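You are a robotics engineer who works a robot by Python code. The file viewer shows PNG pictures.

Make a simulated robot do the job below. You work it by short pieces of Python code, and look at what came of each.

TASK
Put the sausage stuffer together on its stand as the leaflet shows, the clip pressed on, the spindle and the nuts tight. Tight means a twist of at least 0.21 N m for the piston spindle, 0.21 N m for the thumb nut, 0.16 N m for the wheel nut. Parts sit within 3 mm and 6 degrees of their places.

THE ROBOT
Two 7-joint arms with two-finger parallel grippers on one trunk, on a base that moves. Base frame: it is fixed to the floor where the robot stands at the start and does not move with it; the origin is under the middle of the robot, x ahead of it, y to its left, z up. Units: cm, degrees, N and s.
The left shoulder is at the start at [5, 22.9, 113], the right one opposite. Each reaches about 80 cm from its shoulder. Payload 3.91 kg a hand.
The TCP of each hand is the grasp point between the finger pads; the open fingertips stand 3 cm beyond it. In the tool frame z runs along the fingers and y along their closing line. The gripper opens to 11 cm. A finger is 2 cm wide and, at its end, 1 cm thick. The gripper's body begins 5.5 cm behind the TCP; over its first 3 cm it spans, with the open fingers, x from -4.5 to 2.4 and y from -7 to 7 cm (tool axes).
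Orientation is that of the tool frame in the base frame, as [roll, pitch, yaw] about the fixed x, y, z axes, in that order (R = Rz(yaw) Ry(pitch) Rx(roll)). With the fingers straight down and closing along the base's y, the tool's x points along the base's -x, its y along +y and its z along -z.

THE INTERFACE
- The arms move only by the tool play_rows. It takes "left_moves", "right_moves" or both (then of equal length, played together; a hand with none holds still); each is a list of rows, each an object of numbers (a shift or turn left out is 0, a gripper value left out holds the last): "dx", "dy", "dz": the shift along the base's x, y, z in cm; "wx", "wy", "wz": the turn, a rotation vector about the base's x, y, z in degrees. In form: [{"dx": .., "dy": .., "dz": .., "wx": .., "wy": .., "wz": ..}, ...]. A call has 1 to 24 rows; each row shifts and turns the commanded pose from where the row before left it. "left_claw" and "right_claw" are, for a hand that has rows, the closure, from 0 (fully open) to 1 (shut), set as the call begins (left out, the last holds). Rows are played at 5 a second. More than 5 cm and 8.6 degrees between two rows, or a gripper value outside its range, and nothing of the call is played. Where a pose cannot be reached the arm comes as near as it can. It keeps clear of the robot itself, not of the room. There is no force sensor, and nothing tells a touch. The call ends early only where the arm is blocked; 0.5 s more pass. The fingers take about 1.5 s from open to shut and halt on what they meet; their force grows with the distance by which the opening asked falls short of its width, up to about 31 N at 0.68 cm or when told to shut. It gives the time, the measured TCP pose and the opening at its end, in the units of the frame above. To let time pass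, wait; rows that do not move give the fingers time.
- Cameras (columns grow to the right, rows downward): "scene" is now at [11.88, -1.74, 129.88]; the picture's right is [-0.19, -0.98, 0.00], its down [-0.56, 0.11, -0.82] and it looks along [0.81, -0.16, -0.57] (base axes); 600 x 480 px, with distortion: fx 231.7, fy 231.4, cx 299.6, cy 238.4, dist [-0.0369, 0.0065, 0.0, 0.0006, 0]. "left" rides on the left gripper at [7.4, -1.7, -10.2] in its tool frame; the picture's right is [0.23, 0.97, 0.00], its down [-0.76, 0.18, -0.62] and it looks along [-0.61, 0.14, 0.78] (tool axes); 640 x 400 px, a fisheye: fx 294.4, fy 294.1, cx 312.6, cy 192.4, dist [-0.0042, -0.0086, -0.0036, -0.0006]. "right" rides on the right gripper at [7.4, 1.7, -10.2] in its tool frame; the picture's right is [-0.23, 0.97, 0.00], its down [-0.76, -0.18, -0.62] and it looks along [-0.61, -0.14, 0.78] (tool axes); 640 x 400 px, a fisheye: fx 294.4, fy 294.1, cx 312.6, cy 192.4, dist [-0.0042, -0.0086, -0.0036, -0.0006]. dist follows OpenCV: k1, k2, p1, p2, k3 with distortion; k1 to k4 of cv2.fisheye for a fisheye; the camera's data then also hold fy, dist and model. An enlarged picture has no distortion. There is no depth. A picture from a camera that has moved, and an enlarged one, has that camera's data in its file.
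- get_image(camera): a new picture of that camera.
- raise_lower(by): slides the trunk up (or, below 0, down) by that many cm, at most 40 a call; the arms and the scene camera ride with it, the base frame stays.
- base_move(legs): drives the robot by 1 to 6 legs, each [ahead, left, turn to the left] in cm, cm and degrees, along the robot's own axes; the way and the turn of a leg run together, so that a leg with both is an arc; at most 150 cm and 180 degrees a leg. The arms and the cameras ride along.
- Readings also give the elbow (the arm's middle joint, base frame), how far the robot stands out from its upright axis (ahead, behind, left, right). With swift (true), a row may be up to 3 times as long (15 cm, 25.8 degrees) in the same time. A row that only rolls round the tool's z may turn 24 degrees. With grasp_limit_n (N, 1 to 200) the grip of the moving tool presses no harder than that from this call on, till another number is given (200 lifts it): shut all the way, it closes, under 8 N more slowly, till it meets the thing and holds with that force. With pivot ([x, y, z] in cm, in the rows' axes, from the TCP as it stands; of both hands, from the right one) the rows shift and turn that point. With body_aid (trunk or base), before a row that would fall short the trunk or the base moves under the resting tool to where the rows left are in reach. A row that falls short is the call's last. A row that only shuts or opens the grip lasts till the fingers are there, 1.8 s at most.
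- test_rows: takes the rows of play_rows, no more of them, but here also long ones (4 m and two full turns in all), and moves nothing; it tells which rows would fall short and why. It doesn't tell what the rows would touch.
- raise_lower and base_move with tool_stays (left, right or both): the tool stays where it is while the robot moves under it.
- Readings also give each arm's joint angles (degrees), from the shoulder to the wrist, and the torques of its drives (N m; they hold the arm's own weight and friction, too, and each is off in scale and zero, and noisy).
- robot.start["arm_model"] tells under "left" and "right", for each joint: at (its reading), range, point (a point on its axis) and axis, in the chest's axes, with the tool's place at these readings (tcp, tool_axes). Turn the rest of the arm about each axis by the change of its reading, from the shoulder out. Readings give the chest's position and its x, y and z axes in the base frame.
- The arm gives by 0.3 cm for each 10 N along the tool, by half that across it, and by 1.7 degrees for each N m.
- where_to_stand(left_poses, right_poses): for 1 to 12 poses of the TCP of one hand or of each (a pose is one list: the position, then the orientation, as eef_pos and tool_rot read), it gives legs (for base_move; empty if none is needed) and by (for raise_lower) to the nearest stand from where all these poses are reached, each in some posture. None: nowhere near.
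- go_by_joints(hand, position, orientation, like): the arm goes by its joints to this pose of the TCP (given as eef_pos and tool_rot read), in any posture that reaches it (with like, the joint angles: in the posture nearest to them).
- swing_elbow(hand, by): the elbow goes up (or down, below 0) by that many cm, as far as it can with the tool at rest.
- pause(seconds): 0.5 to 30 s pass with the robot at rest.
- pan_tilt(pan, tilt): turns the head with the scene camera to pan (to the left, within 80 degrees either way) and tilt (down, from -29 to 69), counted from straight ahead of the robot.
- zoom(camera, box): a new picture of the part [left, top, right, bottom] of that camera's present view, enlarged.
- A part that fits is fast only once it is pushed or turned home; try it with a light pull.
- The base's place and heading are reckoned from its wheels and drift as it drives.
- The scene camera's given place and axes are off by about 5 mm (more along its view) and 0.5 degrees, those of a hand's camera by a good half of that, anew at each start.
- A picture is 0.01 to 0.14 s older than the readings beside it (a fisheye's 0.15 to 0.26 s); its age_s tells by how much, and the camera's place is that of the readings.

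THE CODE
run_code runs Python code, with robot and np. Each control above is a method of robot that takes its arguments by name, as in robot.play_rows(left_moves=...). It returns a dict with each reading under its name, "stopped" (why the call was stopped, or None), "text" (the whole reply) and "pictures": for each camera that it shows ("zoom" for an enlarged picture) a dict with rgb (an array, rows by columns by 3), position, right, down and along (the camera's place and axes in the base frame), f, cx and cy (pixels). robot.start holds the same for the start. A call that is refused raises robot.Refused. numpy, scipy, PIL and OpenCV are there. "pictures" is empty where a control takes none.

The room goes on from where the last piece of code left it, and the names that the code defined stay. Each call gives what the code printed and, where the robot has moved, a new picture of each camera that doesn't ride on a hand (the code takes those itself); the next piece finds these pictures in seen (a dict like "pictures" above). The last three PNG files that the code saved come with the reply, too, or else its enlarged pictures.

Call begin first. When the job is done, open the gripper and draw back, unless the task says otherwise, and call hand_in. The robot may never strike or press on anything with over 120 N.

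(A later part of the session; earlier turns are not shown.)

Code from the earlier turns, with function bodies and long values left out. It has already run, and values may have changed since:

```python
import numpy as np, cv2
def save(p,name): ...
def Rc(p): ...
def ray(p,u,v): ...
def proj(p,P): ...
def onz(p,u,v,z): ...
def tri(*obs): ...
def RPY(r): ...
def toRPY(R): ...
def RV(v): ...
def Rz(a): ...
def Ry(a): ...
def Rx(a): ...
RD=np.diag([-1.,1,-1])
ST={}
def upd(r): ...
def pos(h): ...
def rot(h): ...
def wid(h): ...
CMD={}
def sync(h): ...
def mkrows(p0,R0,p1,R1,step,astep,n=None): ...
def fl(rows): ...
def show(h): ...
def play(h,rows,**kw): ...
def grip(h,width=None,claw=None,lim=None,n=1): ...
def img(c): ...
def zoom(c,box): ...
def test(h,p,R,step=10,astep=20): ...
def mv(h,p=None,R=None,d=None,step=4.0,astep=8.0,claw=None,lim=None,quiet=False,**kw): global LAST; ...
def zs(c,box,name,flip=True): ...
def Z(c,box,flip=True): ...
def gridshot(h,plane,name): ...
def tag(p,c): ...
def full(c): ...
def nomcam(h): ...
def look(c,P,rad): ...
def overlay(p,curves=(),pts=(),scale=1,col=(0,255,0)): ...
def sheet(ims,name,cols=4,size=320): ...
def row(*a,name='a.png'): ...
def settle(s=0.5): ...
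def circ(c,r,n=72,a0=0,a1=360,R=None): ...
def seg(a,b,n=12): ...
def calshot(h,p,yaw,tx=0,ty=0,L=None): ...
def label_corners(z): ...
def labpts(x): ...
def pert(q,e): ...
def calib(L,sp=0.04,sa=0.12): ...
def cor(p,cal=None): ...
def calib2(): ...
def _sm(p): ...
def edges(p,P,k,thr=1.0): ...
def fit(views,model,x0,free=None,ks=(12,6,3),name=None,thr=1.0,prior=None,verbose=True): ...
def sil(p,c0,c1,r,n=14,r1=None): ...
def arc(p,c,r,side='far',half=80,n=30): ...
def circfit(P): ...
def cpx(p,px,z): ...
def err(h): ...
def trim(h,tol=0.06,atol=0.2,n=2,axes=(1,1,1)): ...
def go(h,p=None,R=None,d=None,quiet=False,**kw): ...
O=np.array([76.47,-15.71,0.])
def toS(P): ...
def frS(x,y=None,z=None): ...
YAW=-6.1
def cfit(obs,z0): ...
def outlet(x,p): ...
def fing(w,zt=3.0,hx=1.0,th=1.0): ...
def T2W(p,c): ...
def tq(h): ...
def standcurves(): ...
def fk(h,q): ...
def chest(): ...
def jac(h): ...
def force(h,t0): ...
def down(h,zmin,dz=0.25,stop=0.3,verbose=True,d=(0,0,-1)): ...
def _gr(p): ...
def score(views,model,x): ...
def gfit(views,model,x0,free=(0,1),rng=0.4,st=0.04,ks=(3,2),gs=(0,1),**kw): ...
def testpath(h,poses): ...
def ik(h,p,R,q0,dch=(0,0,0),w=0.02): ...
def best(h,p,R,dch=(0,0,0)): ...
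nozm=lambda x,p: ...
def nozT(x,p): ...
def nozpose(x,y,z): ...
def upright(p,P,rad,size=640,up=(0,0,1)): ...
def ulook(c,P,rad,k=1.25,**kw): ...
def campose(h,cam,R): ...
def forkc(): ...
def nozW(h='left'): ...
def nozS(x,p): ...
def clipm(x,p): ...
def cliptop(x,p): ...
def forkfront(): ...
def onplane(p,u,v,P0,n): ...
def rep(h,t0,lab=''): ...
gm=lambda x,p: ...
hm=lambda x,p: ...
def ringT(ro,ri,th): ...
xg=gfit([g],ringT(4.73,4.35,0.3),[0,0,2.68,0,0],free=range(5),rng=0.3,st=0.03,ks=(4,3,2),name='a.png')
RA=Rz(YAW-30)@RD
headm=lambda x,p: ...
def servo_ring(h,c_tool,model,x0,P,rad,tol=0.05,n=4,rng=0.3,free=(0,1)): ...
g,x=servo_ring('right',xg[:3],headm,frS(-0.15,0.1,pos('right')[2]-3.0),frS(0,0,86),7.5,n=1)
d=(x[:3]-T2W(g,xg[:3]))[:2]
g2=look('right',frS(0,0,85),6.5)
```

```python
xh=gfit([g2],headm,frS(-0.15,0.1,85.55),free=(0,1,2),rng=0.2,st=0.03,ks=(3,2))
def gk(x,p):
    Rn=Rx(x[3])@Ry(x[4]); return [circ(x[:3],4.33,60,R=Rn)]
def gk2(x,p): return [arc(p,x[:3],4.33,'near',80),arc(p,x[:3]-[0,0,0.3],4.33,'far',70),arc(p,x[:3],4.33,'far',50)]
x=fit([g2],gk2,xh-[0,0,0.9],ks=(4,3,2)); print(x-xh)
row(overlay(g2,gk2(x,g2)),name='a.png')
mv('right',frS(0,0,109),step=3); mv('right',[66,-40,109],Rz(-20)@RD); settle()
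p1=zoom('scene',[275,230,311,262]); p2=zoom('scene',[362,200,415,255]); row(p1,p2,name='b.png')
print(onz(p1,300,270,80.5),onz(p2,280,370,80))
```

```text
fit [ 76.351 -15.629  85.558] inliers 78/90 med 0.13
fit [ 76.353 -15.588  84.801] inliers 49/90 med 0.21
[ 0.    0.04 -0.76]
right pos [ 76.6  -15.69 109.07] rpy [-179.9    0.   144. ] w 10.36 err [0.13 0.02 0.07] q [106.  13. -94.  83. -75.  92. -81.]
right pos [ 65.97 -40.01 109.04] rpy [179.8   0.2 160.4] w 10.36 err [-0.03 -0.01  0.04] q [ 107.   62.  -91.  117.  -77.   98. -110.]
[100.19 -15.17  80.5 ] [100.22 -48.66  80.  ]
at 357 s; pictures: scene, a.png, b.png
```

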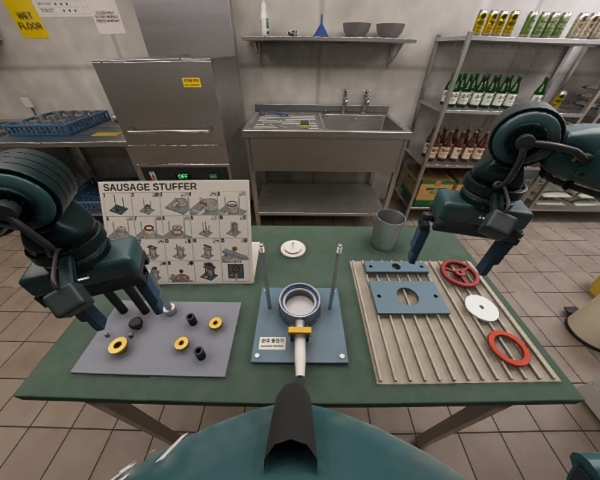

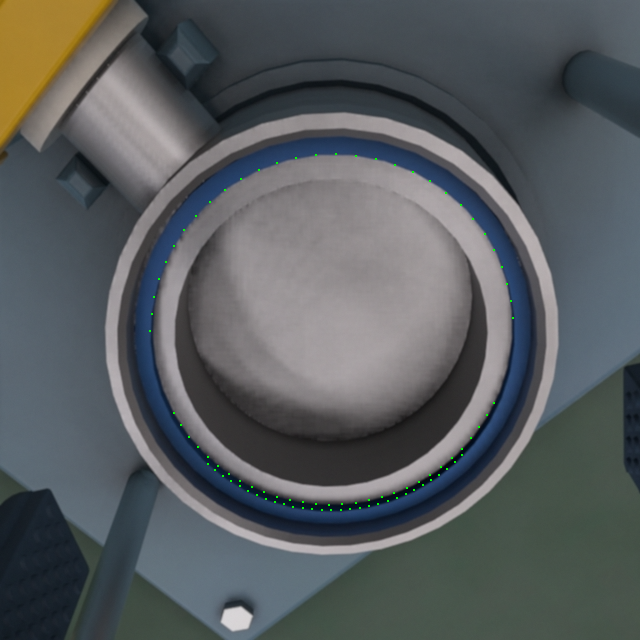

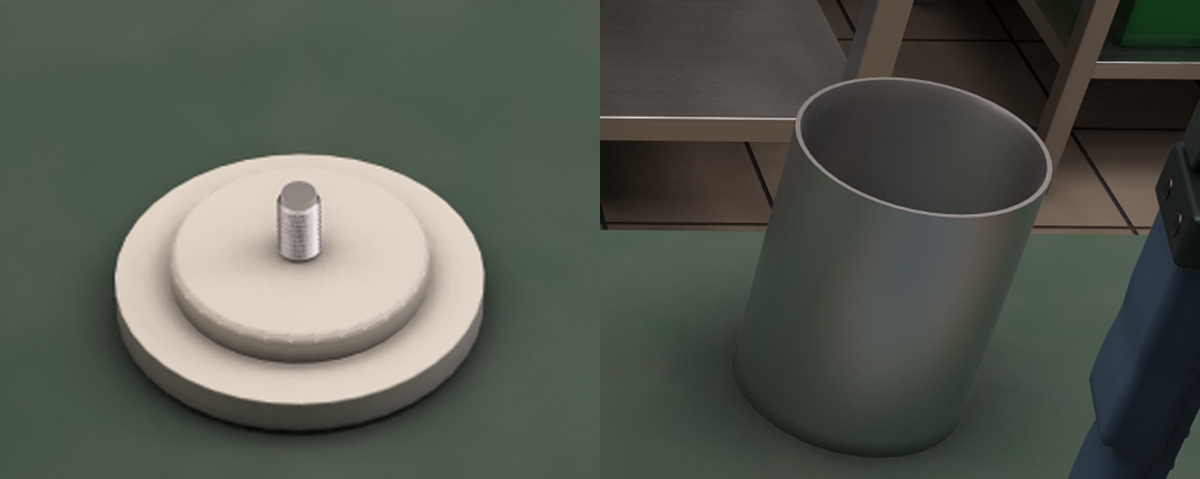

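```python
Rv=Rz(235)@Ry(-35)@RD
t=testpath('left',[([60,25,104],Rz(130)@RD),([54,24,98],Rz(235)@RD),([50,18,94],Rv)])
if not t.get('left hand would fall short'):
    mv('left',[60,25,104],Rz(130)@RD,quiet=True); mv('left',[54,24,98],Rz(235)@RD,quiet=True); mv('left',[50,18,94],Rv); settle()
    f=full('left')
    c,C=chest()
    cur=[circ([c[0],c[1],zz],rr,90) for zz in (78,) for rr in (12,16,20)]
    row(overlay(f,cur,scale=2))
```

```text
7 left hand would fall short: row 6, 7 (row 6: joint 4 at its end (1 is at the shoulder); short by 3.0 cm and 35.0 degrees; another posture of the arm reaches the last pose; with body_aid the robot looks for a place from which the rows are in reach)
at 357 s; pictures: scene
```

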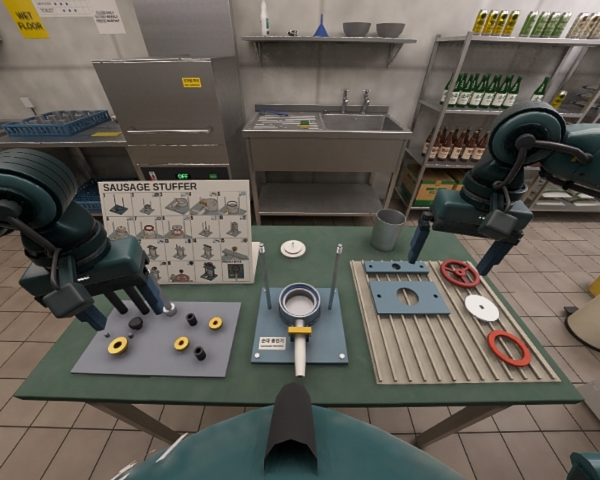

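```python
Rv=Rz(255)@Ry(-35)@RD
t=testpath('left',[([60,25,104],Rz(130)@RD),([57,26,98],Rz(240)@RD),([56,22,94],Rv)])
if not t.get('left hand would fall short'):
    mv('left',[60,25,104],Rz(130)@RD,quiet=True); mv('left',[57,26,98],Rz(240)@RD,quiet=True); mv('left',[56,22,94],Rv); settle()
    f=full('left')
    c,C=chest()
    cur=[circ([c[0],c[1],zz],rr,90) for zz in (78,) for rr in (12,16,20)]
    row(overlay(f,cur,scale=2))
```

```text
7 every row is in reach
left pos [56.05 22.05 93.99] rpy [-179.9   35.2   75.7] w 7.03 err [ 0.05  0.05 -0.01] q [ 71. 109. -94. 127. -60.  66.  86.]
at 366 s; pictures: scene, a.png
```

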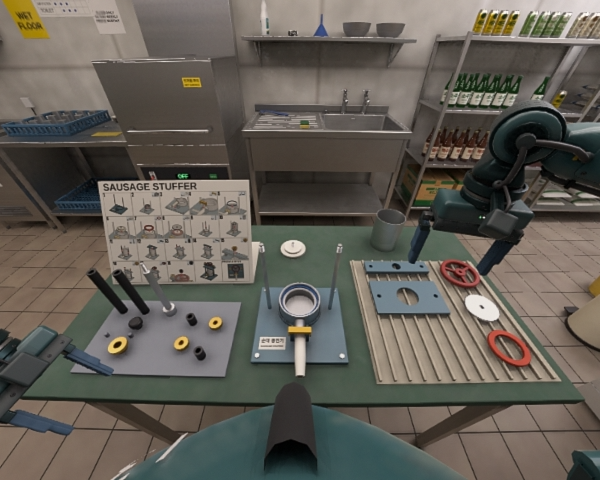

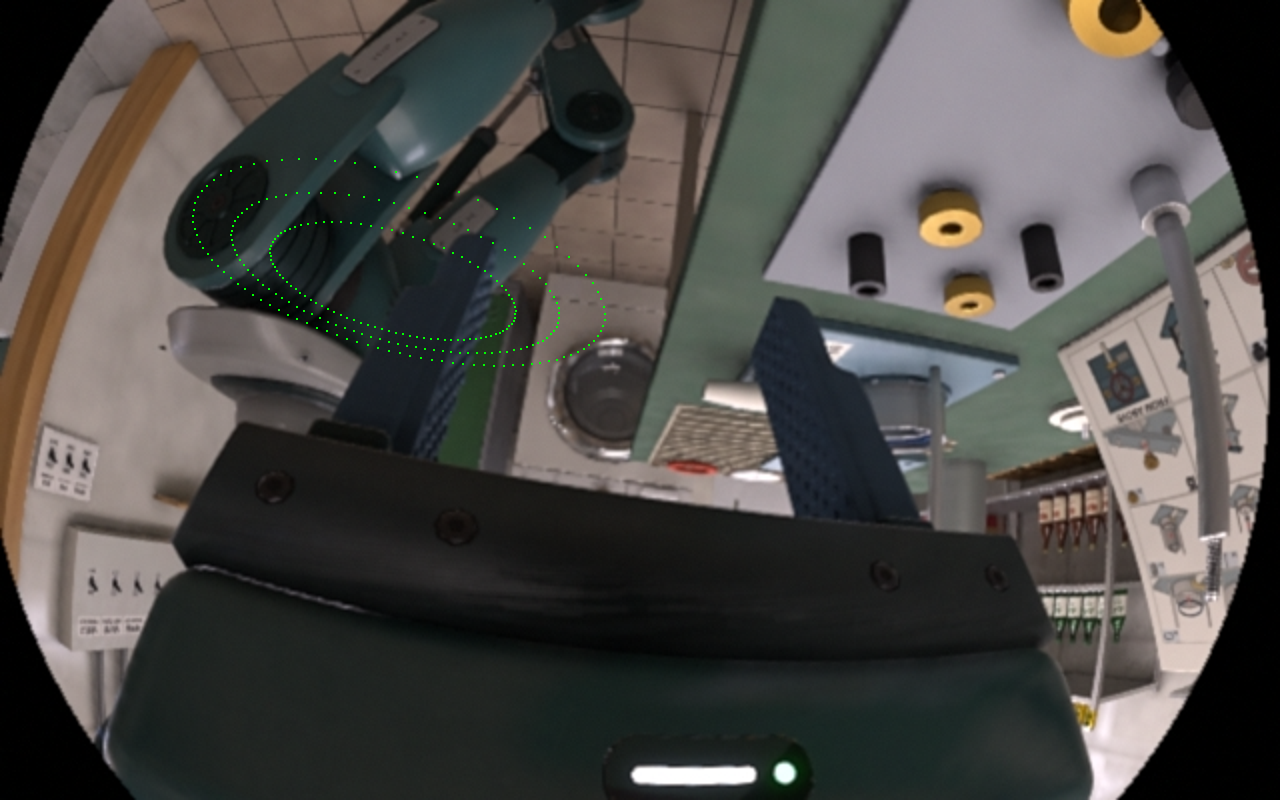

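```python
mv('left',[57,26,98],Rz(240)@RD,quiet=True); mv('left',[60,25,104],Rz(130)@RD,quiet=True); mv('left',[64,20,109],Rz(20)@RD)
mv('right',[64,-46,110],Rz(-40)@RD)
r=upd(robot.raise_lower(by=4))
r=upd(robot.base_move(legs=[[0,0,30]])); print(r['text']); sync('left'); sync('right')
r=upd(robot.pan_tilt(pan=-30,tilt=40))
```

```text
left pos [ 63.95  20.08 109.09] rpy [ 179.8    0.4 -160.2] w 7.03 err [-0.05  0.08  0.09] q [  76.   82.  -52.  129.  -76.  110. -105.]
right pos [ 63.9  -45.9  110.07] rpy [179.7   0.  140.1] w 10.36 err [-0.1   0.1   0.07] q [ 111.   72.  -92.  116.  -76.  103. -100.]
t: 378.0
left_eef_pos: [44.77, 32.74, 113.07]
left_tool_rot: [179.8, 0.3, -130.7]
left_width: 7.03
left_joint angles: [77.8, 82.4, -53.8, 129.3, -75.8, 109.6, -105.2]
left_joint torques: [5.28, -0.34, 3.45, -2.01, -0.06, 0.11, 0.01]
left_elbow: [18.4, 43.29, 121.7]
right_eef_pos: [77.06, -24.78, 114.07]
right_tool_rot: [179.8, 0.2, 169.4]
right_width: 10.36
right_joint angles: [111.2, 71.6, -92.0, 116.3, -75.9, 103.0, -99.9]
right_joint torques: [12.91, -3.28, 7.36, 0.62, -0.13, 0.12, -0.04]
right_elbow: [64.93, -51.57, 125.82]
trunk travel left (down, up): [-43.6, 6.7]
robot x, y, heading: [30.02, -10.32, 23.7]
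stands out: [42.6, 29.5, 59.9, 58.0]
chest position: [29.82, -10.16, 121.55]
chest axes: [[0.9182, 0.3962, 0.0], [-0.3962, 0.9182, 0.0003], [0.0001, -0.0002, 1.0]]
head pan, tilt: [0.0, 40.1]
at 379 s; pictures: scene
```

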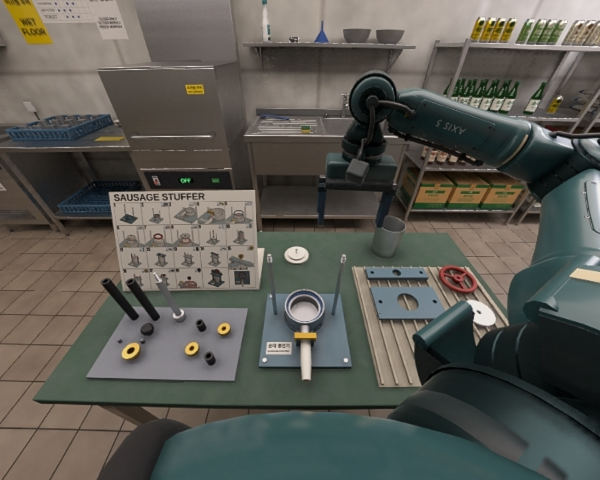

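```python
LABS=toS([67.59,-8.3,81.15]); print(LABS)
def standm(x,p):
    T=lambda q:np.array(q)@Rz(x[2]).T+[x[0],x[1],x[3]]
    lx,ly,lz=LABS; a,b=1.505,3.11
    o=[T(seg([lx+s*a,ly-b+.3,lz],[lx+s*a,ly+b-.3,lz],14)) for s in(1,-1)]+[T(seg([lx-a+.3,ly+s*b,lz],[lx+a-.3,ly+s*b,lz],8)) for s in(1,-1)]
    if RODS:
        for s in (1,-1): o+=sil(p,T([0,8*s,82]),T([0,8*s,90]),0.5,10)
    return o
RODS=True
def reloc(h,poses,rng=1.0,apply=True):
    global O,YAW
    V=[]
    for p,R in poses:
        mv(h,p,R,step=3,quiet=True); settle(); V.append(look(h,frS(-4,1.5,83),12))
    x0=np.array([O[0],O[1],YAW,0])
    x=gfit(V,standm,x0,free=(0,1,2),rng=rng,st=0.06,ks=(6,4,2),name='a.png')
    print('shift',x-x0)
    if apply: O=np.array([x[0],x[1],0]); YAW=x[2]
    return V
V=reloc('right',[(frS(-4,0,110),Rz(YAW)@RD),(frS(-4,2,110),Rz(YAW-150)@RD)])
```

```text
[-9.62  6.42 81.15]
fit [ 76.379 -16.256  -6.638   0.   ] inliers 106/168 med 0.35
shift [-0.09 -0.55 -0.54  0.  ]
at 386 s; pictures: scene, a.png
```

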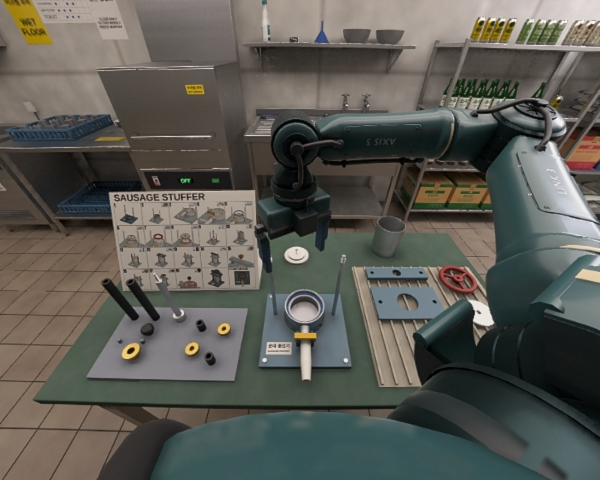

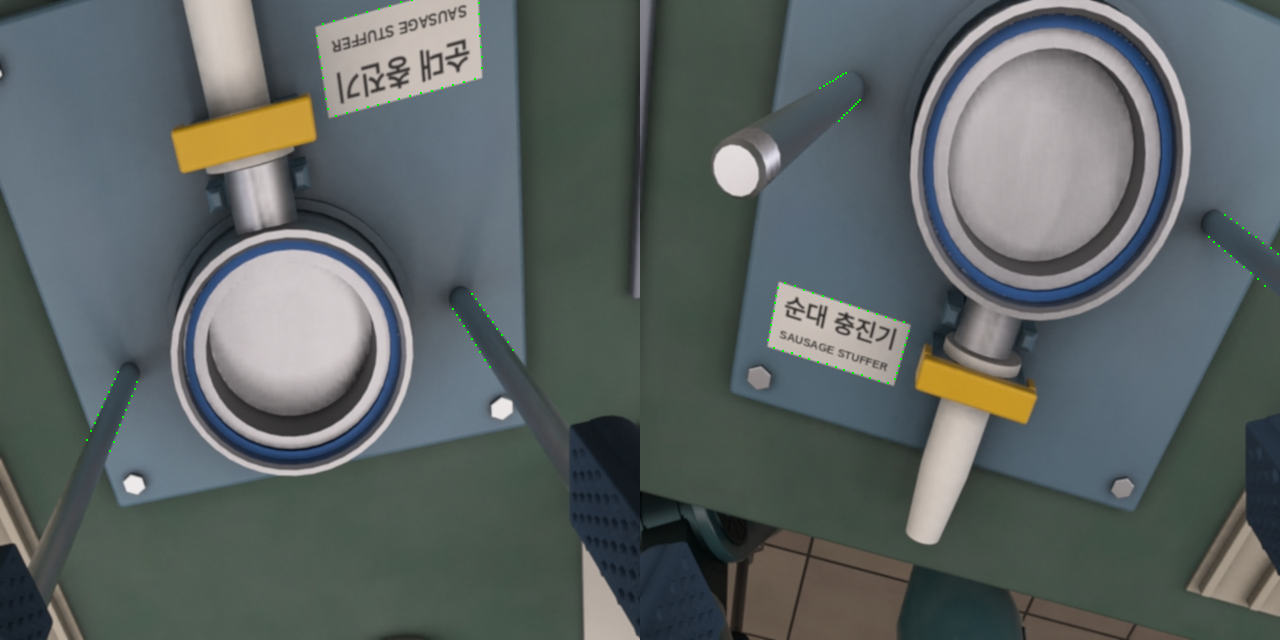

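```python
PP=np.array([99.6,-16.3,81.5])
RA=Rz(YAW-30)@RD
t=testpath('right',[(frS(4,0,110),Rz(YAW-150)@RD),([96,-16.3,107],Rz(YAW-150)@RD),([99,-16.3,95],Rz(YAW-150)@RD),([99,-16.3,95],RA),([99.6,-16.3,84],RA)])
for p in ([99,-16.3,95],[99.6,-16.3,84]):
    q,e,m,el=ik('right',p,RA,np.array(ST['right_joint angles'])); print(q.round(0),e,m,el)
```

```text
8 every row is in reach
[  84.   34.  -94.   49.  -89.   81. -105.] 0.0008762110394562662 34.12145404322932 [ 74.44 -33.   118.71]
[  71.   23.  -88.   27.  -93.   72. -116.] 0.004502650611990688 24.607383628686833 [ 73.32 -27.56 112.33]
at 386 s; pictures: scene
```

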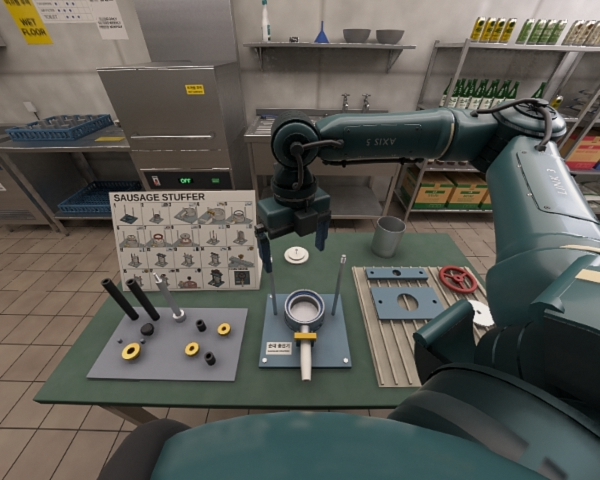

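```python
def clear(h,pts=None,q=None):
    pts=[frS(0,8,103.3),frS(0,-8,103.3)] if pts is None else pts
    P=fk(h,ST[h+'_joint angles'] if q is None else q)[0]; c,C=chest(); P=P@C.T+c; o=[]
    for X in pts:
        o.append(round(min(np.linalg.norm(seg(P[i],P[j],40)-X,axis=1).min() for i,j in((1,3),(3,5))),1))
    return o
mv('right',frS(6,0,110),step=3,quiet=True); mv('right',[95,-16.8,107],step=3,quiet=True); mv('right',[98,-16.8,96],step=2); settle()
print(ST['right_elbow'],clear('right'))
PV=[look('right',PP,6)]
mv('right',[99,-16.3,95],RA,step=2); settle(); PV.append(look('right',PP,6))
print(ST['right_elbow'],clear('right'))
row(*PV)
```

```text
right pos [ 98.13 -16.72  96.09] rpy [180.    0.1  24.1] w 10.36 err [0.13 0.08 0.09] q [  91.   36. -107.   54.  -79.   78.   16.]
[74.28, -34.4, 121.39] [np.float64(23.5), np.float64(17.8)]
right pos [ 99.07 -16.42  94.86] rpy [-180.     0.   143.7] w 10.36 err [ 0.07 -0.12 -0.14] q [  87.   33. -103.   47.  -82.   78. -106.]
[74.25, -32.59, 119.99] [np.float64(22.6), np.float64(16.5)]
at 395 s; pictures: scene, a.png
```

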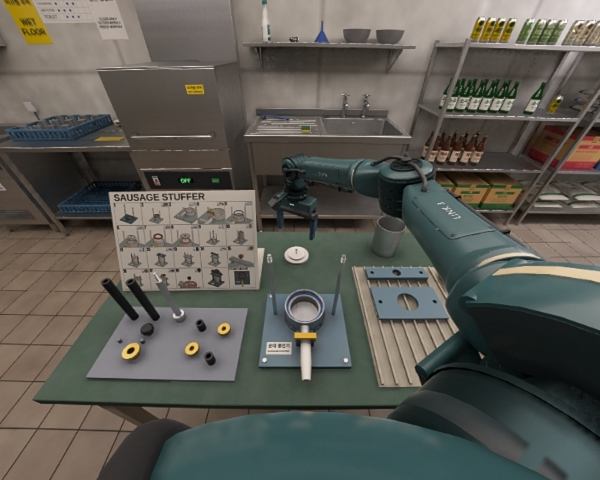

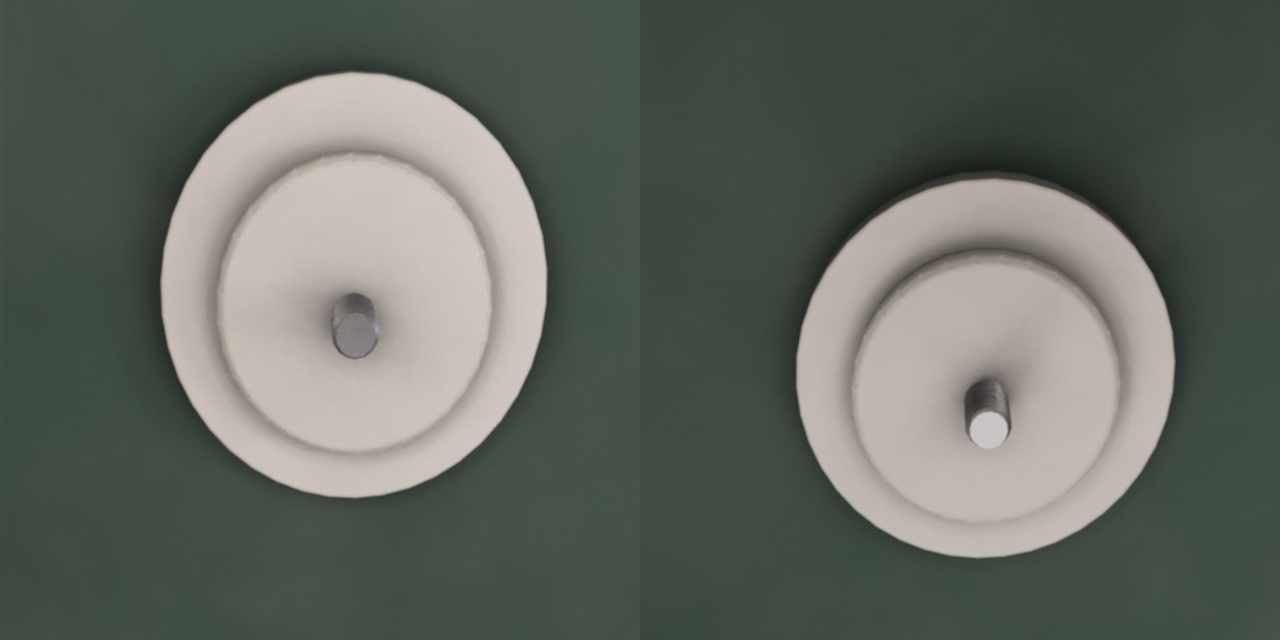

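```python
a,b=PV
x0=cfit([(a,[(161,285),(547,285),(354,72),(354,498)]),(b,[(796,368),(1175,368),(985,179),(985,558)])],81); print(x0)
xp=fit(PV,lambda x,p:[circ(x[:3],x[3])],x0,ks=(3,2))
x0=cfit([(a,[(219,303),(491,303),(355,452)]),(b,[(853,388),(1119,388),(986,521)])],82); print(x0)
xp2=fit(PV,lambda x,p:[arc(p,x[:3],x[3],'far',90)],[xp[0],xp[1],x0[2],x0[3]],free=[2,3],ks=(3,2))
print('stud top',tri((a,356,335),(b,989-640,429)))
xb=fit([b],lambda x,p:[arc(p,x[:3],x[3],'near',40)],xp-[0,0,1,0],free=[2],ks=(3,2))
print('stud base',onz(b,987-640,401,xp2[2]))
row(*[overlay(p,[circ(xp[:3],xp[3]),circ(xp2[:3],xp2[3])]) for p in PV])
```

```text
[100.43 -16.61  80.77   4.31]
fit [100.403 -16.656  80.738   4.3  ] inliers 57/144 med 0.13
[100.42 -16.62  81.38   2.98]
fit [100.403 -16.656  81.375   2.979] inliers 18/60 med 0.32
stud top (array([100.44, -16.62,  83.15]), [0.04, 0.04])
fit [100.403 -16.656  79.975   4.3  ] inliers 14/30 med 0.13
stud base [100.48 -16.68  81.38]
at 395 s; pictures: a.png
```

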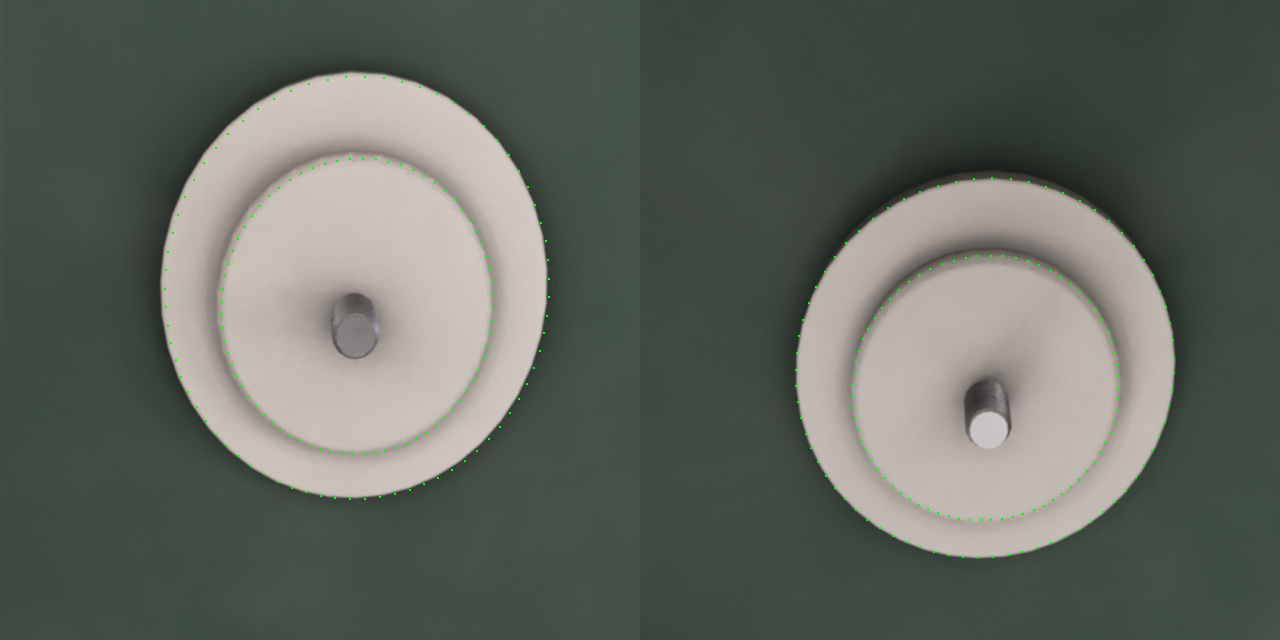

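```python
PP=np.array([100.42,-16.64,80.75])
grip('right',7.2)
t=testpath('right',[([PP[0],PP[1],88],RA),([PP[0],PP[1],83.6],RA)])
go('right',[PP[0],PP[1],88],RA,step=1.5); print(ST['right_elbow'],clear('right'))
go('right',[PP[0],PP[1],85.3],RA,step=1); print(ST['right_elbow'],clear('right'))
pm=lambda x,p:[arc(p,x[:3],4.29,'near',70),arc(p,x[:3],4.29,'far',50),circ(x[:3]+[0,0,2.4],0.42,16)]
g,x=servo_ring('right',[0,0,4.5],pm,PP,PP+[0,0,1],6,tol=0.08,n=3,rng=0.4)
row(overlay(g,pm(x,g)))
```

```text
right width 7.2
2 right hand would fall short: row 2 (row 2: the arm is stretched; short by 0.7 cm and 0.0 degrees; the last pose is in reach with the trunk moved by -5.0 cm; with body_aid the robot looks for a place from which the rows are in reach)
right [100.31 -16.63  87.97] err [-0.11  0.01 -0.03] [-0.    0.   -0.26] w 7.2 q [  78.   25. -101.   30.  -81.   73. -115.]
[74.14, -28.08, 115.32] [np.float64(18.6), np.float64(11.3)]
right [100.36 -16.63  85.34] err [-0.06  0.01  0.04] [-0.02  0.14  0.34] w 7.2 q [  75.   20. -100.   21.  -80.   71. -120.]
[73.37, -25.97, 113.47] [np.float64(16.6), np.float64(9.1)]
target [24.06  2.23 80.75] off [ 0.15 -0.16] z 85.36 w [-0.08  0.06  0.14]
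target [24.05  2.42 80.75] off [-0.17  0.12] z 85.35 w [-0.08  0.06  0.14]
target [23.8   2.4  80.75] off [-0.08  0.03] z 85.21 w [-0.08  0.06  0.14]
at 404 s; pictures: scene, a.png
```

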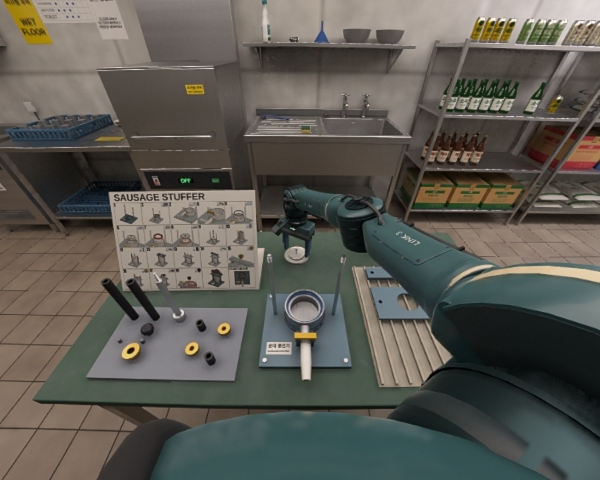

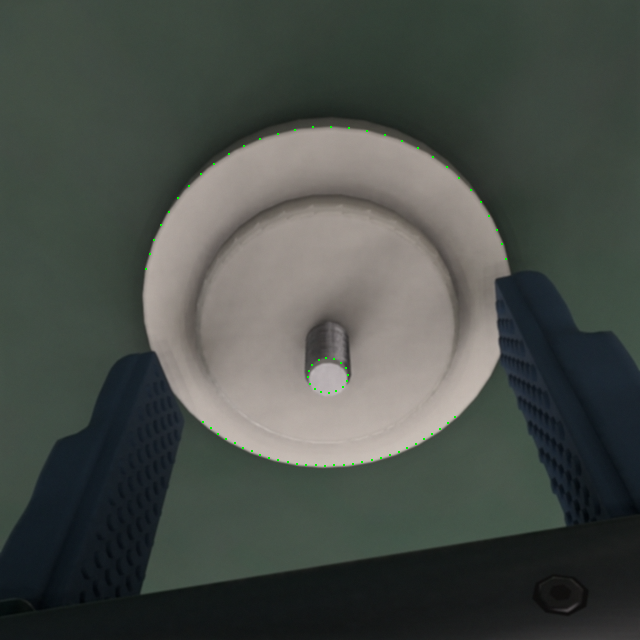

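```python
mv('right',[98,-16.6,92],step=2)
r=upd(robot.base_move(legs=[[3,-0.5,0]])); print(r['stopped'],ST['robot x, y, heading'],ST['t']); sync('left'); sync('right')
go('right',[PP[0],PP[1],88],RA,step=1.5); print(ST['right_elbow'],clear('right'))
go('right',[PP[0],PP[1],85.3],RA,step=1); print(ST['right_elbow'],clear('right'))
g,x=servo_ring('right',[0,0,4.5],pm,PP,PP+[0,0,1],6,tol=0.08,n=3,rng=0.6)
row(overlay(g,pm(x,g)))
```

```text
right pos [ 97.96 -16.59  92.09] rpy [-180.     0.1  143.5] w 7.2 err [-0.04  0.01  0.09] q [  84.   34. -102.   51.  -84.   75. -104.]
None [32.85, -9.64, 23.4] 406.7
right [100.39 -16.51  87.99] err [-0.03  0.13 -0.01] [-0.16 -0.38  0.14] w 7.2 q [  80.   35. -103.   50.  -85.   71. -104.]
[77.09, -32.93, 116.67] [np.float64(21.4), np.float64(13.9)]
right [100.39 -16.63  85.29] err [-0.03  0.01 -0.01] [-0.    0.    0.04] w 7.2 q [  77.   33. -102.   46.  -84.   69. -107.]
[76.69, -32.05, 114.94] [np.float64(20.5), np.float64(12.2)]
target [24.05  2.39 80.75] off [ 0.14 -0.03] z 85.29 w [-0.    0.    0.04]
target [23.85  2.56 80.75] off [-0.08  0.11] z 85.16 w [-0.    0.    0.04]
target [24.02  2.32 80.75] off [ 0.12 -0.11] z 85.15 w [-0.    0.    0.04]
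at 413 s; pictures: scene, a.png
```

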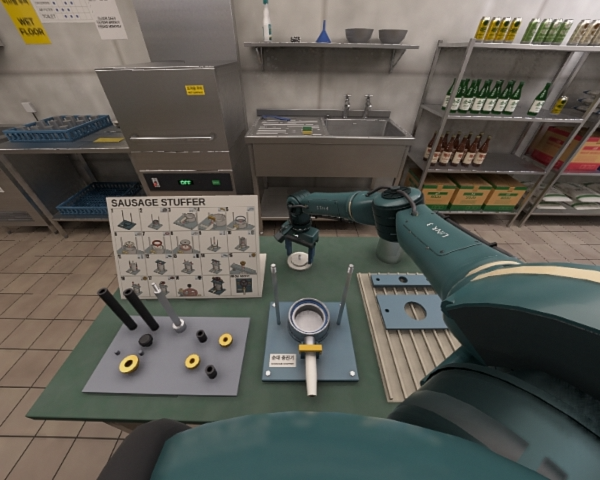

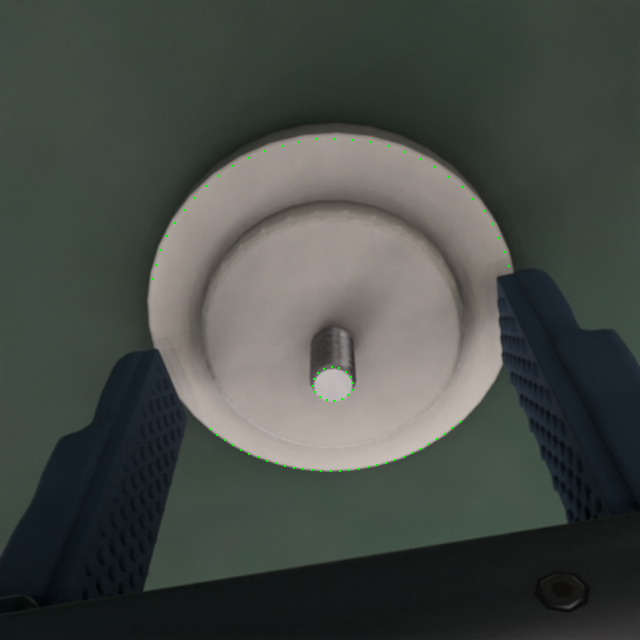

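```python
mv('right',d=[0.05,-0.05,-1.0],step=0.5)
down('right',83.4,dz=0.12,stop=0.17)
e=err('right')[0]; mv('right',d=[0,0,max(e[2]-0.03,0)],quiet=True)
grip('right',claw=1,lim=22); show('right'); print(clear('right'))
mv('right',d=[0,0,3],step=0.7); settle()
g=look('right',pos('right')-[0,0,2.5],6)
def pisT(x,p):
    Rn=Ry(x[3])@Rx(x[4]); c=np.array(x[:3]); n=Rn[:,2]; W=lambda q:T2W(p,q)
    return [W(circ(c,x[5],30,140,220,R=Rn)),W(circ(c,x[5],30,-70,70,R=Rn)),W(circ(c-n*x[6],0.42,20,R=Rn))]
xpi=gfit([g],pisT,[0,0,3.0,0,0,4.3,2.4],free=(0,1,5,6),rng=0.3,st=0.03,ks=(5,3,2),name='a.png')
```

```text
right pos [100.43 -16.55  84.27] rpy [-180.    -0.1  143.4] w 7.2 err [-0.09  0.08 -0.03] q [  76.   31. -102.   43.  -84.   68. -108.]
z 84.17 e [-0.12  0.04 -0.01] w [-0.    0.    0.04] F [-0. -0. -0.]
z 84.08 e [ 0.02 -0.03  0.02] w [-0.    0.    0.04] F [ 1.2 -0.2  0.8]
z 84.07 e [ 0.02 -0.03  0.13] w [-0.    0.    0.04] F [ 0.3 -0.6  3. ]
z 84.07 e [ 0.02 -0.03  0.25] w [ 0.08 -0.06  0.04] F [ 0.3 -0.9  5.1]
right width 5.92
right pos [100.53 -16.68  84.12] rpy [179.7  -0.2 143.5] w 5.92 err [ 0.01 -0.05  0.08] q [  75.   32. -102.   44.  -84.   67. -108.]
[np.float64(20.1), np.float64(11.4)]
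right pos [100.4  -16.65  86.99] rpy [179.7  -0.2 143.5] w 5.92 err [-0.12 -0.02 -0.05] q [  79.   34. -102.   49.  -85.   70. -106.]
fit [ 0.132 -0.006  3.     0.     0.     4.266  2.419] inliers 55/80 med 0.20
at 419 s; pictures: scene, a.png
```

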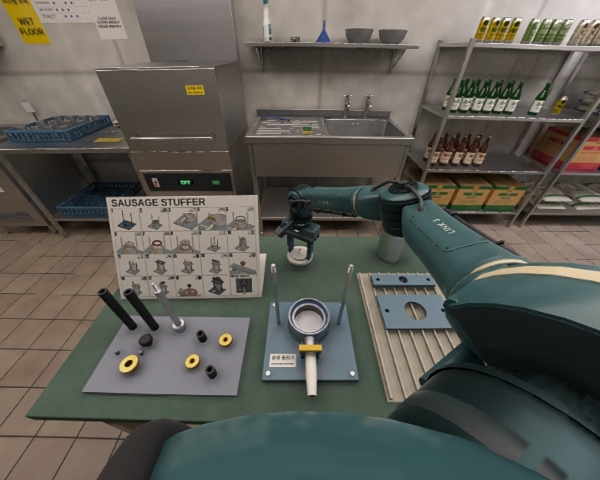

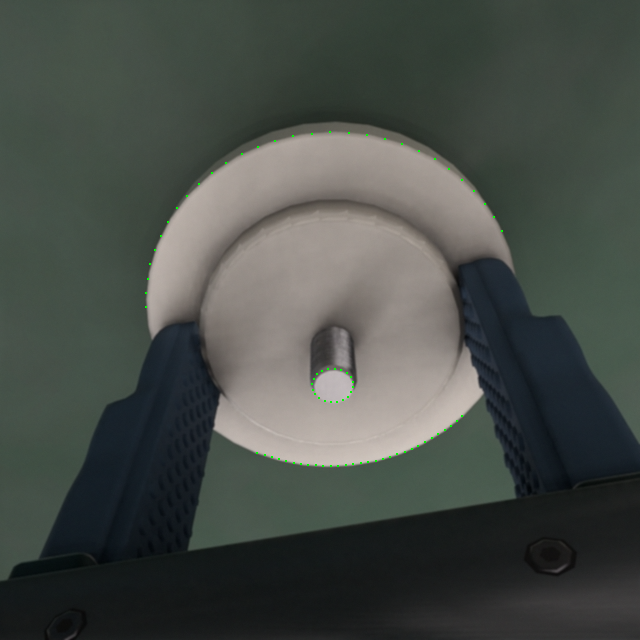

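```python
t=testpath('right',[([96,-16.6,109],RA),(frS(0,0,109),RA),(frS(0,0,88),RA)])
mv('right',[96,-16.6,109],step=3,quiet=True)
go('right',frS(0,0,109),RA,step=3)
go('right',frS(0,0,92.5),RA,step=2); settle()
g=look('right',frS(0,0,86.5),7.5)
rim=lambda x,p:[arc(p,x[:3],5.22,'near',100,40),arc(p,x[:3],4.95,'near',60,30)]
x=gfit([g],rim,frS(-0.15,0.1,85.57),free=(0,1),rng=0.5,st=0.03,ks=(4,3,2)); print(toS(x), 'piston',toS(T2W(g,xpi[:3])))
row(overlay(g,rim(x,g)+pisT(xpi,g)))
```

```text
6 every row is in reach
right [ 76.43 -16.12 108.87] err [ 0.05  0.14 -0.13] [-0.06 -0.08  0.04] w 5.92 q [107.  61. -96. 122. -79.  92. -58.]
right [ 76.27 -16.31  92.54] err [-0.11 -0.05  0.04] [-0.08  0.06  0.04] w 5.92 q [  89.   58. -109.  121. -101.   73.  -56.]
fit [ 76.268 -16.125  85.57 ] inliers 44/70 med 0.26
[-0.13  0.12 85.57] piston [-0.19  0.05 89.53]
at 428 s; pictures: scene, a.png
```

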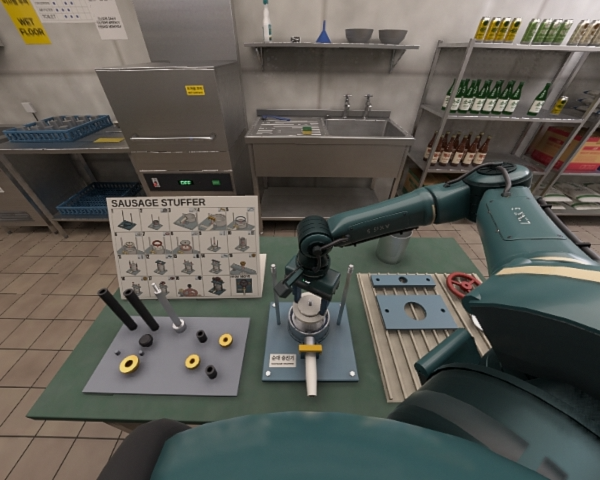

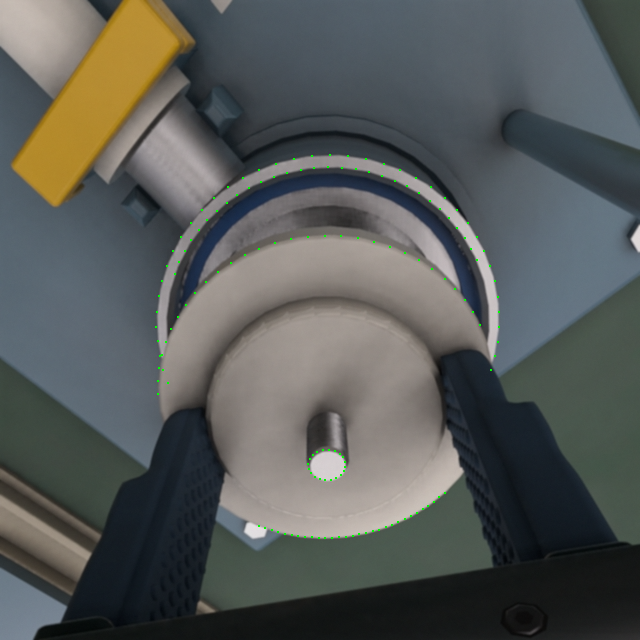

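```python
xgk=fit([g],lambda y,p:[arc(p,y[:3],4.34,'near',60,30)],x-[0,0,0.9],free=(0,1),ks=(3,2)); print('gasket rel',xgk-x)
mv('right',d=[0.04,0.05,-3.4],step=0.8)
rim2=lambda x,p:[arc(p,x[:3],5.22,'near',75,40),arc(p,x[:3],4.95,'near',60,30),arc(p,x[:3],5.22,'far',35,20)]
g,x=servo_ring('right',xpi[:3],rim2,x,frS(0,0,86),7,tol=0.04,n=4,rng=0.2,free=(0,1,2))
row(overlay(g,rim2(x,g)+pisT(xpi,g)))
```

```text
fit [ 76.278 -16.099  84.67 ] inliers 28/30 med 0.13
gasket rel [ 0.01  0.03 -0.9 ]
right pos [ 76.47 -16.19  89.05] rpy [-179.9    0.   143.4] w 5.92 err [ 0.05  0.02 -0.05] q [  85.   57. -111.  118. -105.   69.  -56.]
target [-0.01  0.11 85.43] off [ 0.04 -0.05] z 89.1 w [-0.08  0.06  0.04]
target [-0.06  0.11 85.55] off [-0.07  0.07] z 89.22 w [-0.08  0.06  0.04]
target [-0.15  0.11 85.51] off [ 0.03 -0.05] z 89.25 w [-0.08  0.06  0.04]
target [-0.17  0.11 85.5 ] off [ 0.01 -0.04] z 89.21 w [-0.08  0.06  0.04]
at 432 s; pictures: scene, a.png
```

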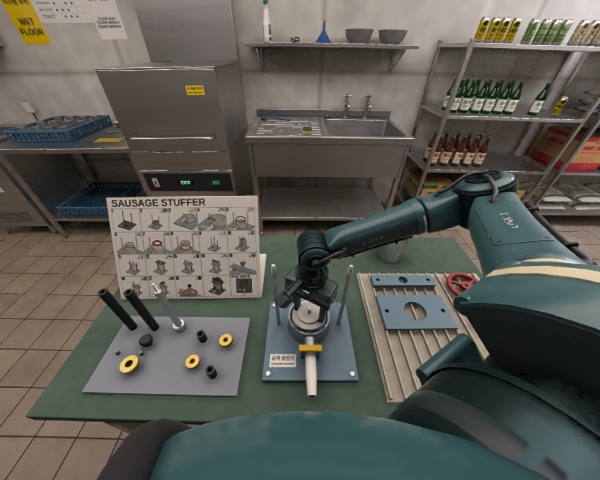

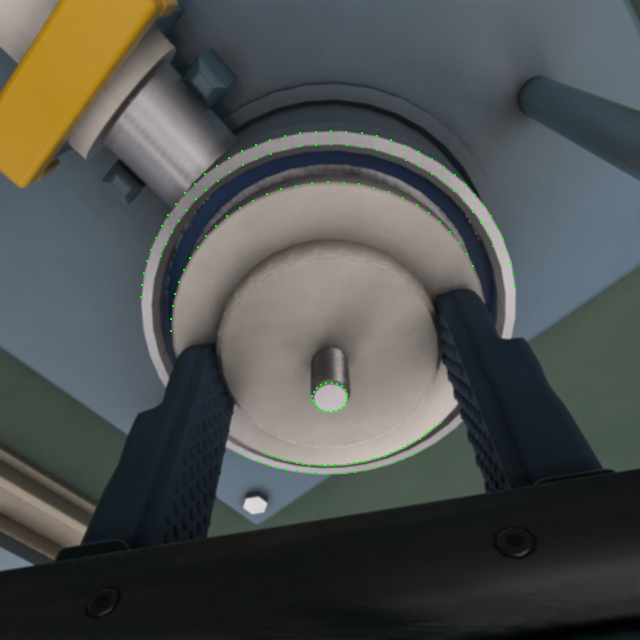

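```python
down('right',87.7,dz=0.12,stop=0.28); settle()
g=look('right',frS(0,0,86),6)
x=gfit([g],rim2,x,free=(0,1,2),rng=0.15,st=0.03,ks=(4,3,2)); print('piston rel rim',T2W(g,xpi[:3])-x)
row(g)
```

```text
z 88.99 e [-0.13 -0.01  0.01] w [-0.08  0.06  0.04] F [-0. -0. -0.]
z 88.95 e [-0.13 -0.01  0.09] w [-0.08  0.06  0.04] F [-0.1 -0.4  1.1]
z 88.90 e [0.09 0.06 0.16] w [-0.08  0.06  0.04] F [ 0.8  0.3 -0.1]
z 88.70 e [0.03 0.05 0.08] w [-0.08  0.06  0.04] F [ 0.7  2.8 -3.4]
z 88.71 e [-0.05 -0.05  0.21] w [-0.06 -0.08  0.04] F [0.4 0.1 2.2]
z 88.57 e [-0.12 -0.04  0.19] w [-0.08  0.06  0.04] F [-0.6  0.5 -0. ]
z 88.56 e [-0.12 -0.03  0.3 ] w [-0.08  0.06  0.04] F [-1.   0.1  1.5]
fit [ 76.26  -16.2    85.581] inliers 72/90 med 0.14
piston rel rim [-0.05  0.03 -0.03]
at 437 s; pictures: scene, a.png
```

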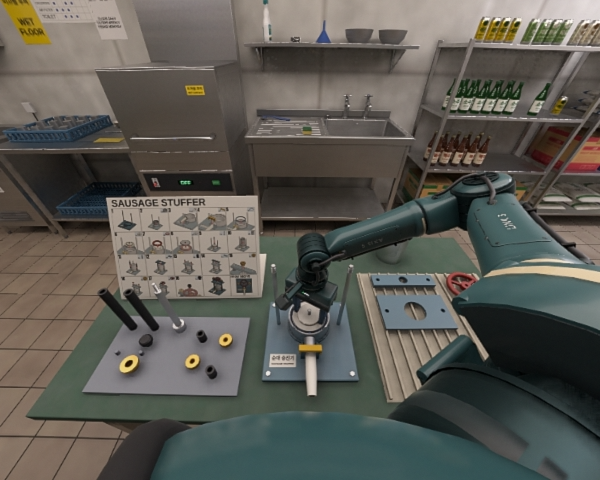

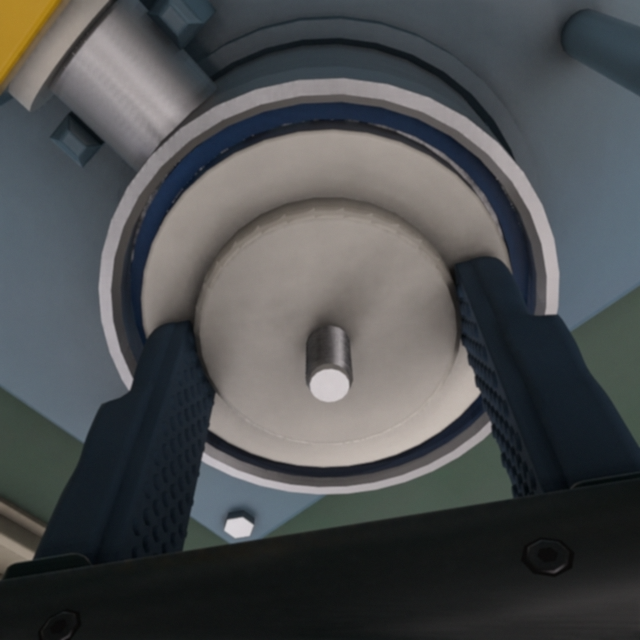

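```python
t0=tq('right')
for i in range(2):
    mv('right',d=[0,0,-0.1],quiet=True); rep('right',t0)
print(pos('right'))
```

```text
z 88.52 e [-0.11 -0.03  0.36] w [ 0.16 -0.12  0.14] F [ 0.6 -2.3  6.5] wid 5.92
 z 88.52 e [-0.11 -0.03  0.46] w [ 0.24 -0.18  0.14] F [-1.4 -4.5  8.2] wid 5.92
[ 76.31 -16.25  88.52]
at 438 s; pictures: scene
```

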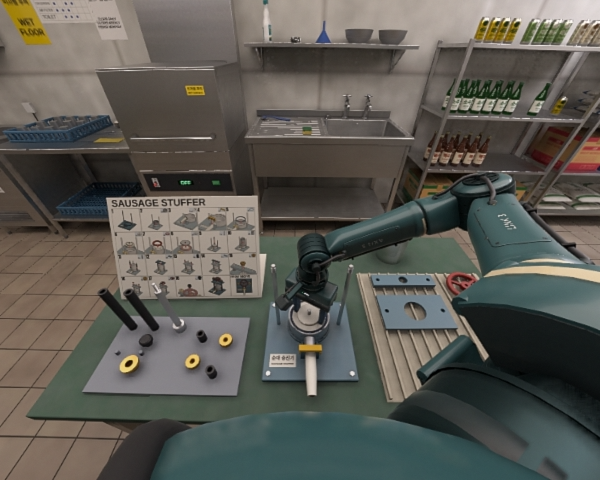

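```python
pp1=cor(tag(p1,'scene'))
x0=cpx(pp1,[(115,278),(485,278),(300,154),(300,404)],81.0); print(x0)
x=fit([pp1],lambda x,p:[circ(x[:3],4.26)],x0[:3],ks=(4,3,2))
for th in (0.8,1.0,1.2):
    y=fit([pp1],lambda y,p:[arc(p,x-[0,0,y[0]],4.26,'near',50)],[th],ks=(4,2))
y2=fit([pp1],lambda y,p:[arc(p,x+[0,0,y[0]],2.98,'far',60)],[0.7],ks=(4,2))
row(overlay(pp1,[circ(x,4.26),arc(pp1,x-[0,0,y[0]],4.26,'near',70),arc(pp1,x+[0,0,y2[0]],2.98,'far',60)]))
```

```text
[ 99.51 -15.13  81.     4.21]
fit [100.295 -15.161  80.294] inliers 45/72 med 0.42
fit [0.807] inliers 22/30 med 0.34
fit [0.978] inliers 15/30 med 0.19
fit [1.2] inliers 0/30 med 0.00
fit [0.628] inliers 17/30 med 0.38
at 438 s; pictures: a.png
```

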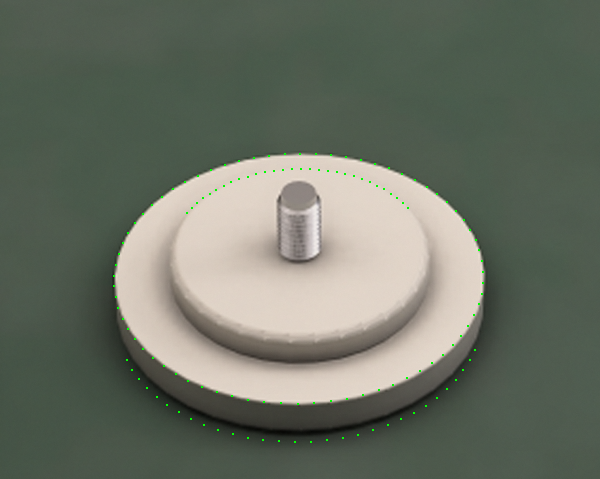

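```python
mv('right',d=[0,0,0.17],quiet=True); rep('right',t0)
P0=CMD['right'][0].copy(); z0=pos('right')[2]
def spiral(h,radii,drop,n=8,t0=None):
    P0=CMD[h][0].copy(); z0=pos(h)[2]
    for r in radii:
        for k in range(n):
            a=2*np.pi*k/n+np.pi*1.25
            mv(h,P0+[r*np.cos(a),r*np.sin(a),0],quiet=True); print(r,k,pos(h),end=' '); rep(h,t0)
            if pos(h)[2]<z0-drop: return True
    mv(h,P0,quiet=True); return False
print(spiral('right',(0.1,0.18),0.17,t0=t0))
```

```text
z 88.49 e [0.06 0.06 0.26] w [ 0.16 -0.12  0.14] F [-0.7 -1.7  3.1] wid 5.92
0.1 0 [ 76.35 -16.23  88.47]  z 88.47 e [-0.    0.06  0.24] w [ 0.08 -0.06  0.14] F [-0.1 -2.2  2. ] wid 5.92
0.1 1 [ 76.52 -16.29  88.46]  z 88.46 e [0.1  0.03 0.23] w [0.14 0.02 0.14] F [-1.1 -1.4  0.9] wid 5.92
0.1 2 [ 76.52 -16.29  88.46]  z 88.46 e [0.03 0.   0.23] w [0.14 0.02 0.24] F [-0.2 -1.2  1.5] wid 5.92
0.1 3 [ 76.48 -16.24  88.46]  z 88.46 e [-0.04 -0.02  0.23] w [0.14 0.02 0.14] F [-0.9 -2.6  3.4] wid 5.92
0.1 4 [ 76.38 -16.27  88.49]  z 88.49 e [-0.11 -0.12  0.26] w [ 0.22 -0.04  0.14] F [-0.4 -3.6  4.5] wid 5.92
0.1 5 [ 76.36 -16.13  88.5 ]  z 88.50 e [-0.06 -0.01  0.27] w [0.14 0.02 0.14] F [-0.3 -2.8  4.3] wid 5.92
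0.1 6 [ 76.35 -16.12  88.5 ]  z 88.50 e [-0.    0.03  0.27] w [ 0.16 -0.12  0.14] F [ 2.5 -1.2  3.9] wid 5.92
0.1 7 [ 76.44 -16.26  88.42]  z 88.42 e [ 0.12 -0.04  0.19] w [ 0.16 -0.12  0.14] F [-1.  -1.7  1.9] wid 5.92
0.18 0 [ 76.32 -16.3   88.47]  z 88.47 e [0.03 0.05 0.24] w [ 0.16 -0.12  0.14] F [-0.2 -1.2  1.4] wid 5.92
0.18 1 [ 76.29 -16.39  88.44]  z 88.44 e [-0.13  0.01  0.21] w [0.14 0.02 0.14] F [-1.7  0.4  1.3] wid 5.92
0.18 2 [ 76.44 -16.4   88.48]  z 88.48 e [-0.11 -0.05  0.25] w [-0.    0.   -0.06] F [ 0.1 -1.   0.6] wid 5.92
0.18 3 [ 76.59 -16.27  88.43]  z 88.43 e [-0.01 -0.05  0.2 ] w [ 0.02 -0.14 -0.06] F [-0.4 -3.1  4.8] wid 5.92
0.18 4 [ 76.59 -16.22  88.43]  z 88.43 e [ 0.04 -0.13  0.2 ] w [ 0.08 -0.06 -0.06] F [-0.7 -5.2  3.9] wid 5.92
0.18 5 [ 76.44 -16.07  88.57]  z 88.57 e [ 0.02 -0.03  0.34] w [ 0.04 -0.28  0.14] F [ 2.3 -1.9  4.5] wid 5.92
0.18 6 [ 76.31 -15.92  88.49]  z 88.49 e [0.02 0.17 0.26] w [ 0.12 -0.34  0.14] F [ 0.7 -2.8  5.2] wid 5.92
0.18 7 [ 76.14 -16.17  88.41]  z 88.41 e [-0.1   0.05  0.18] w [ 0.24 -0.18  0.24] F [ 1.1 -0.9  5.2] wid 5.92
False
at 446 s; pictures: scene
```

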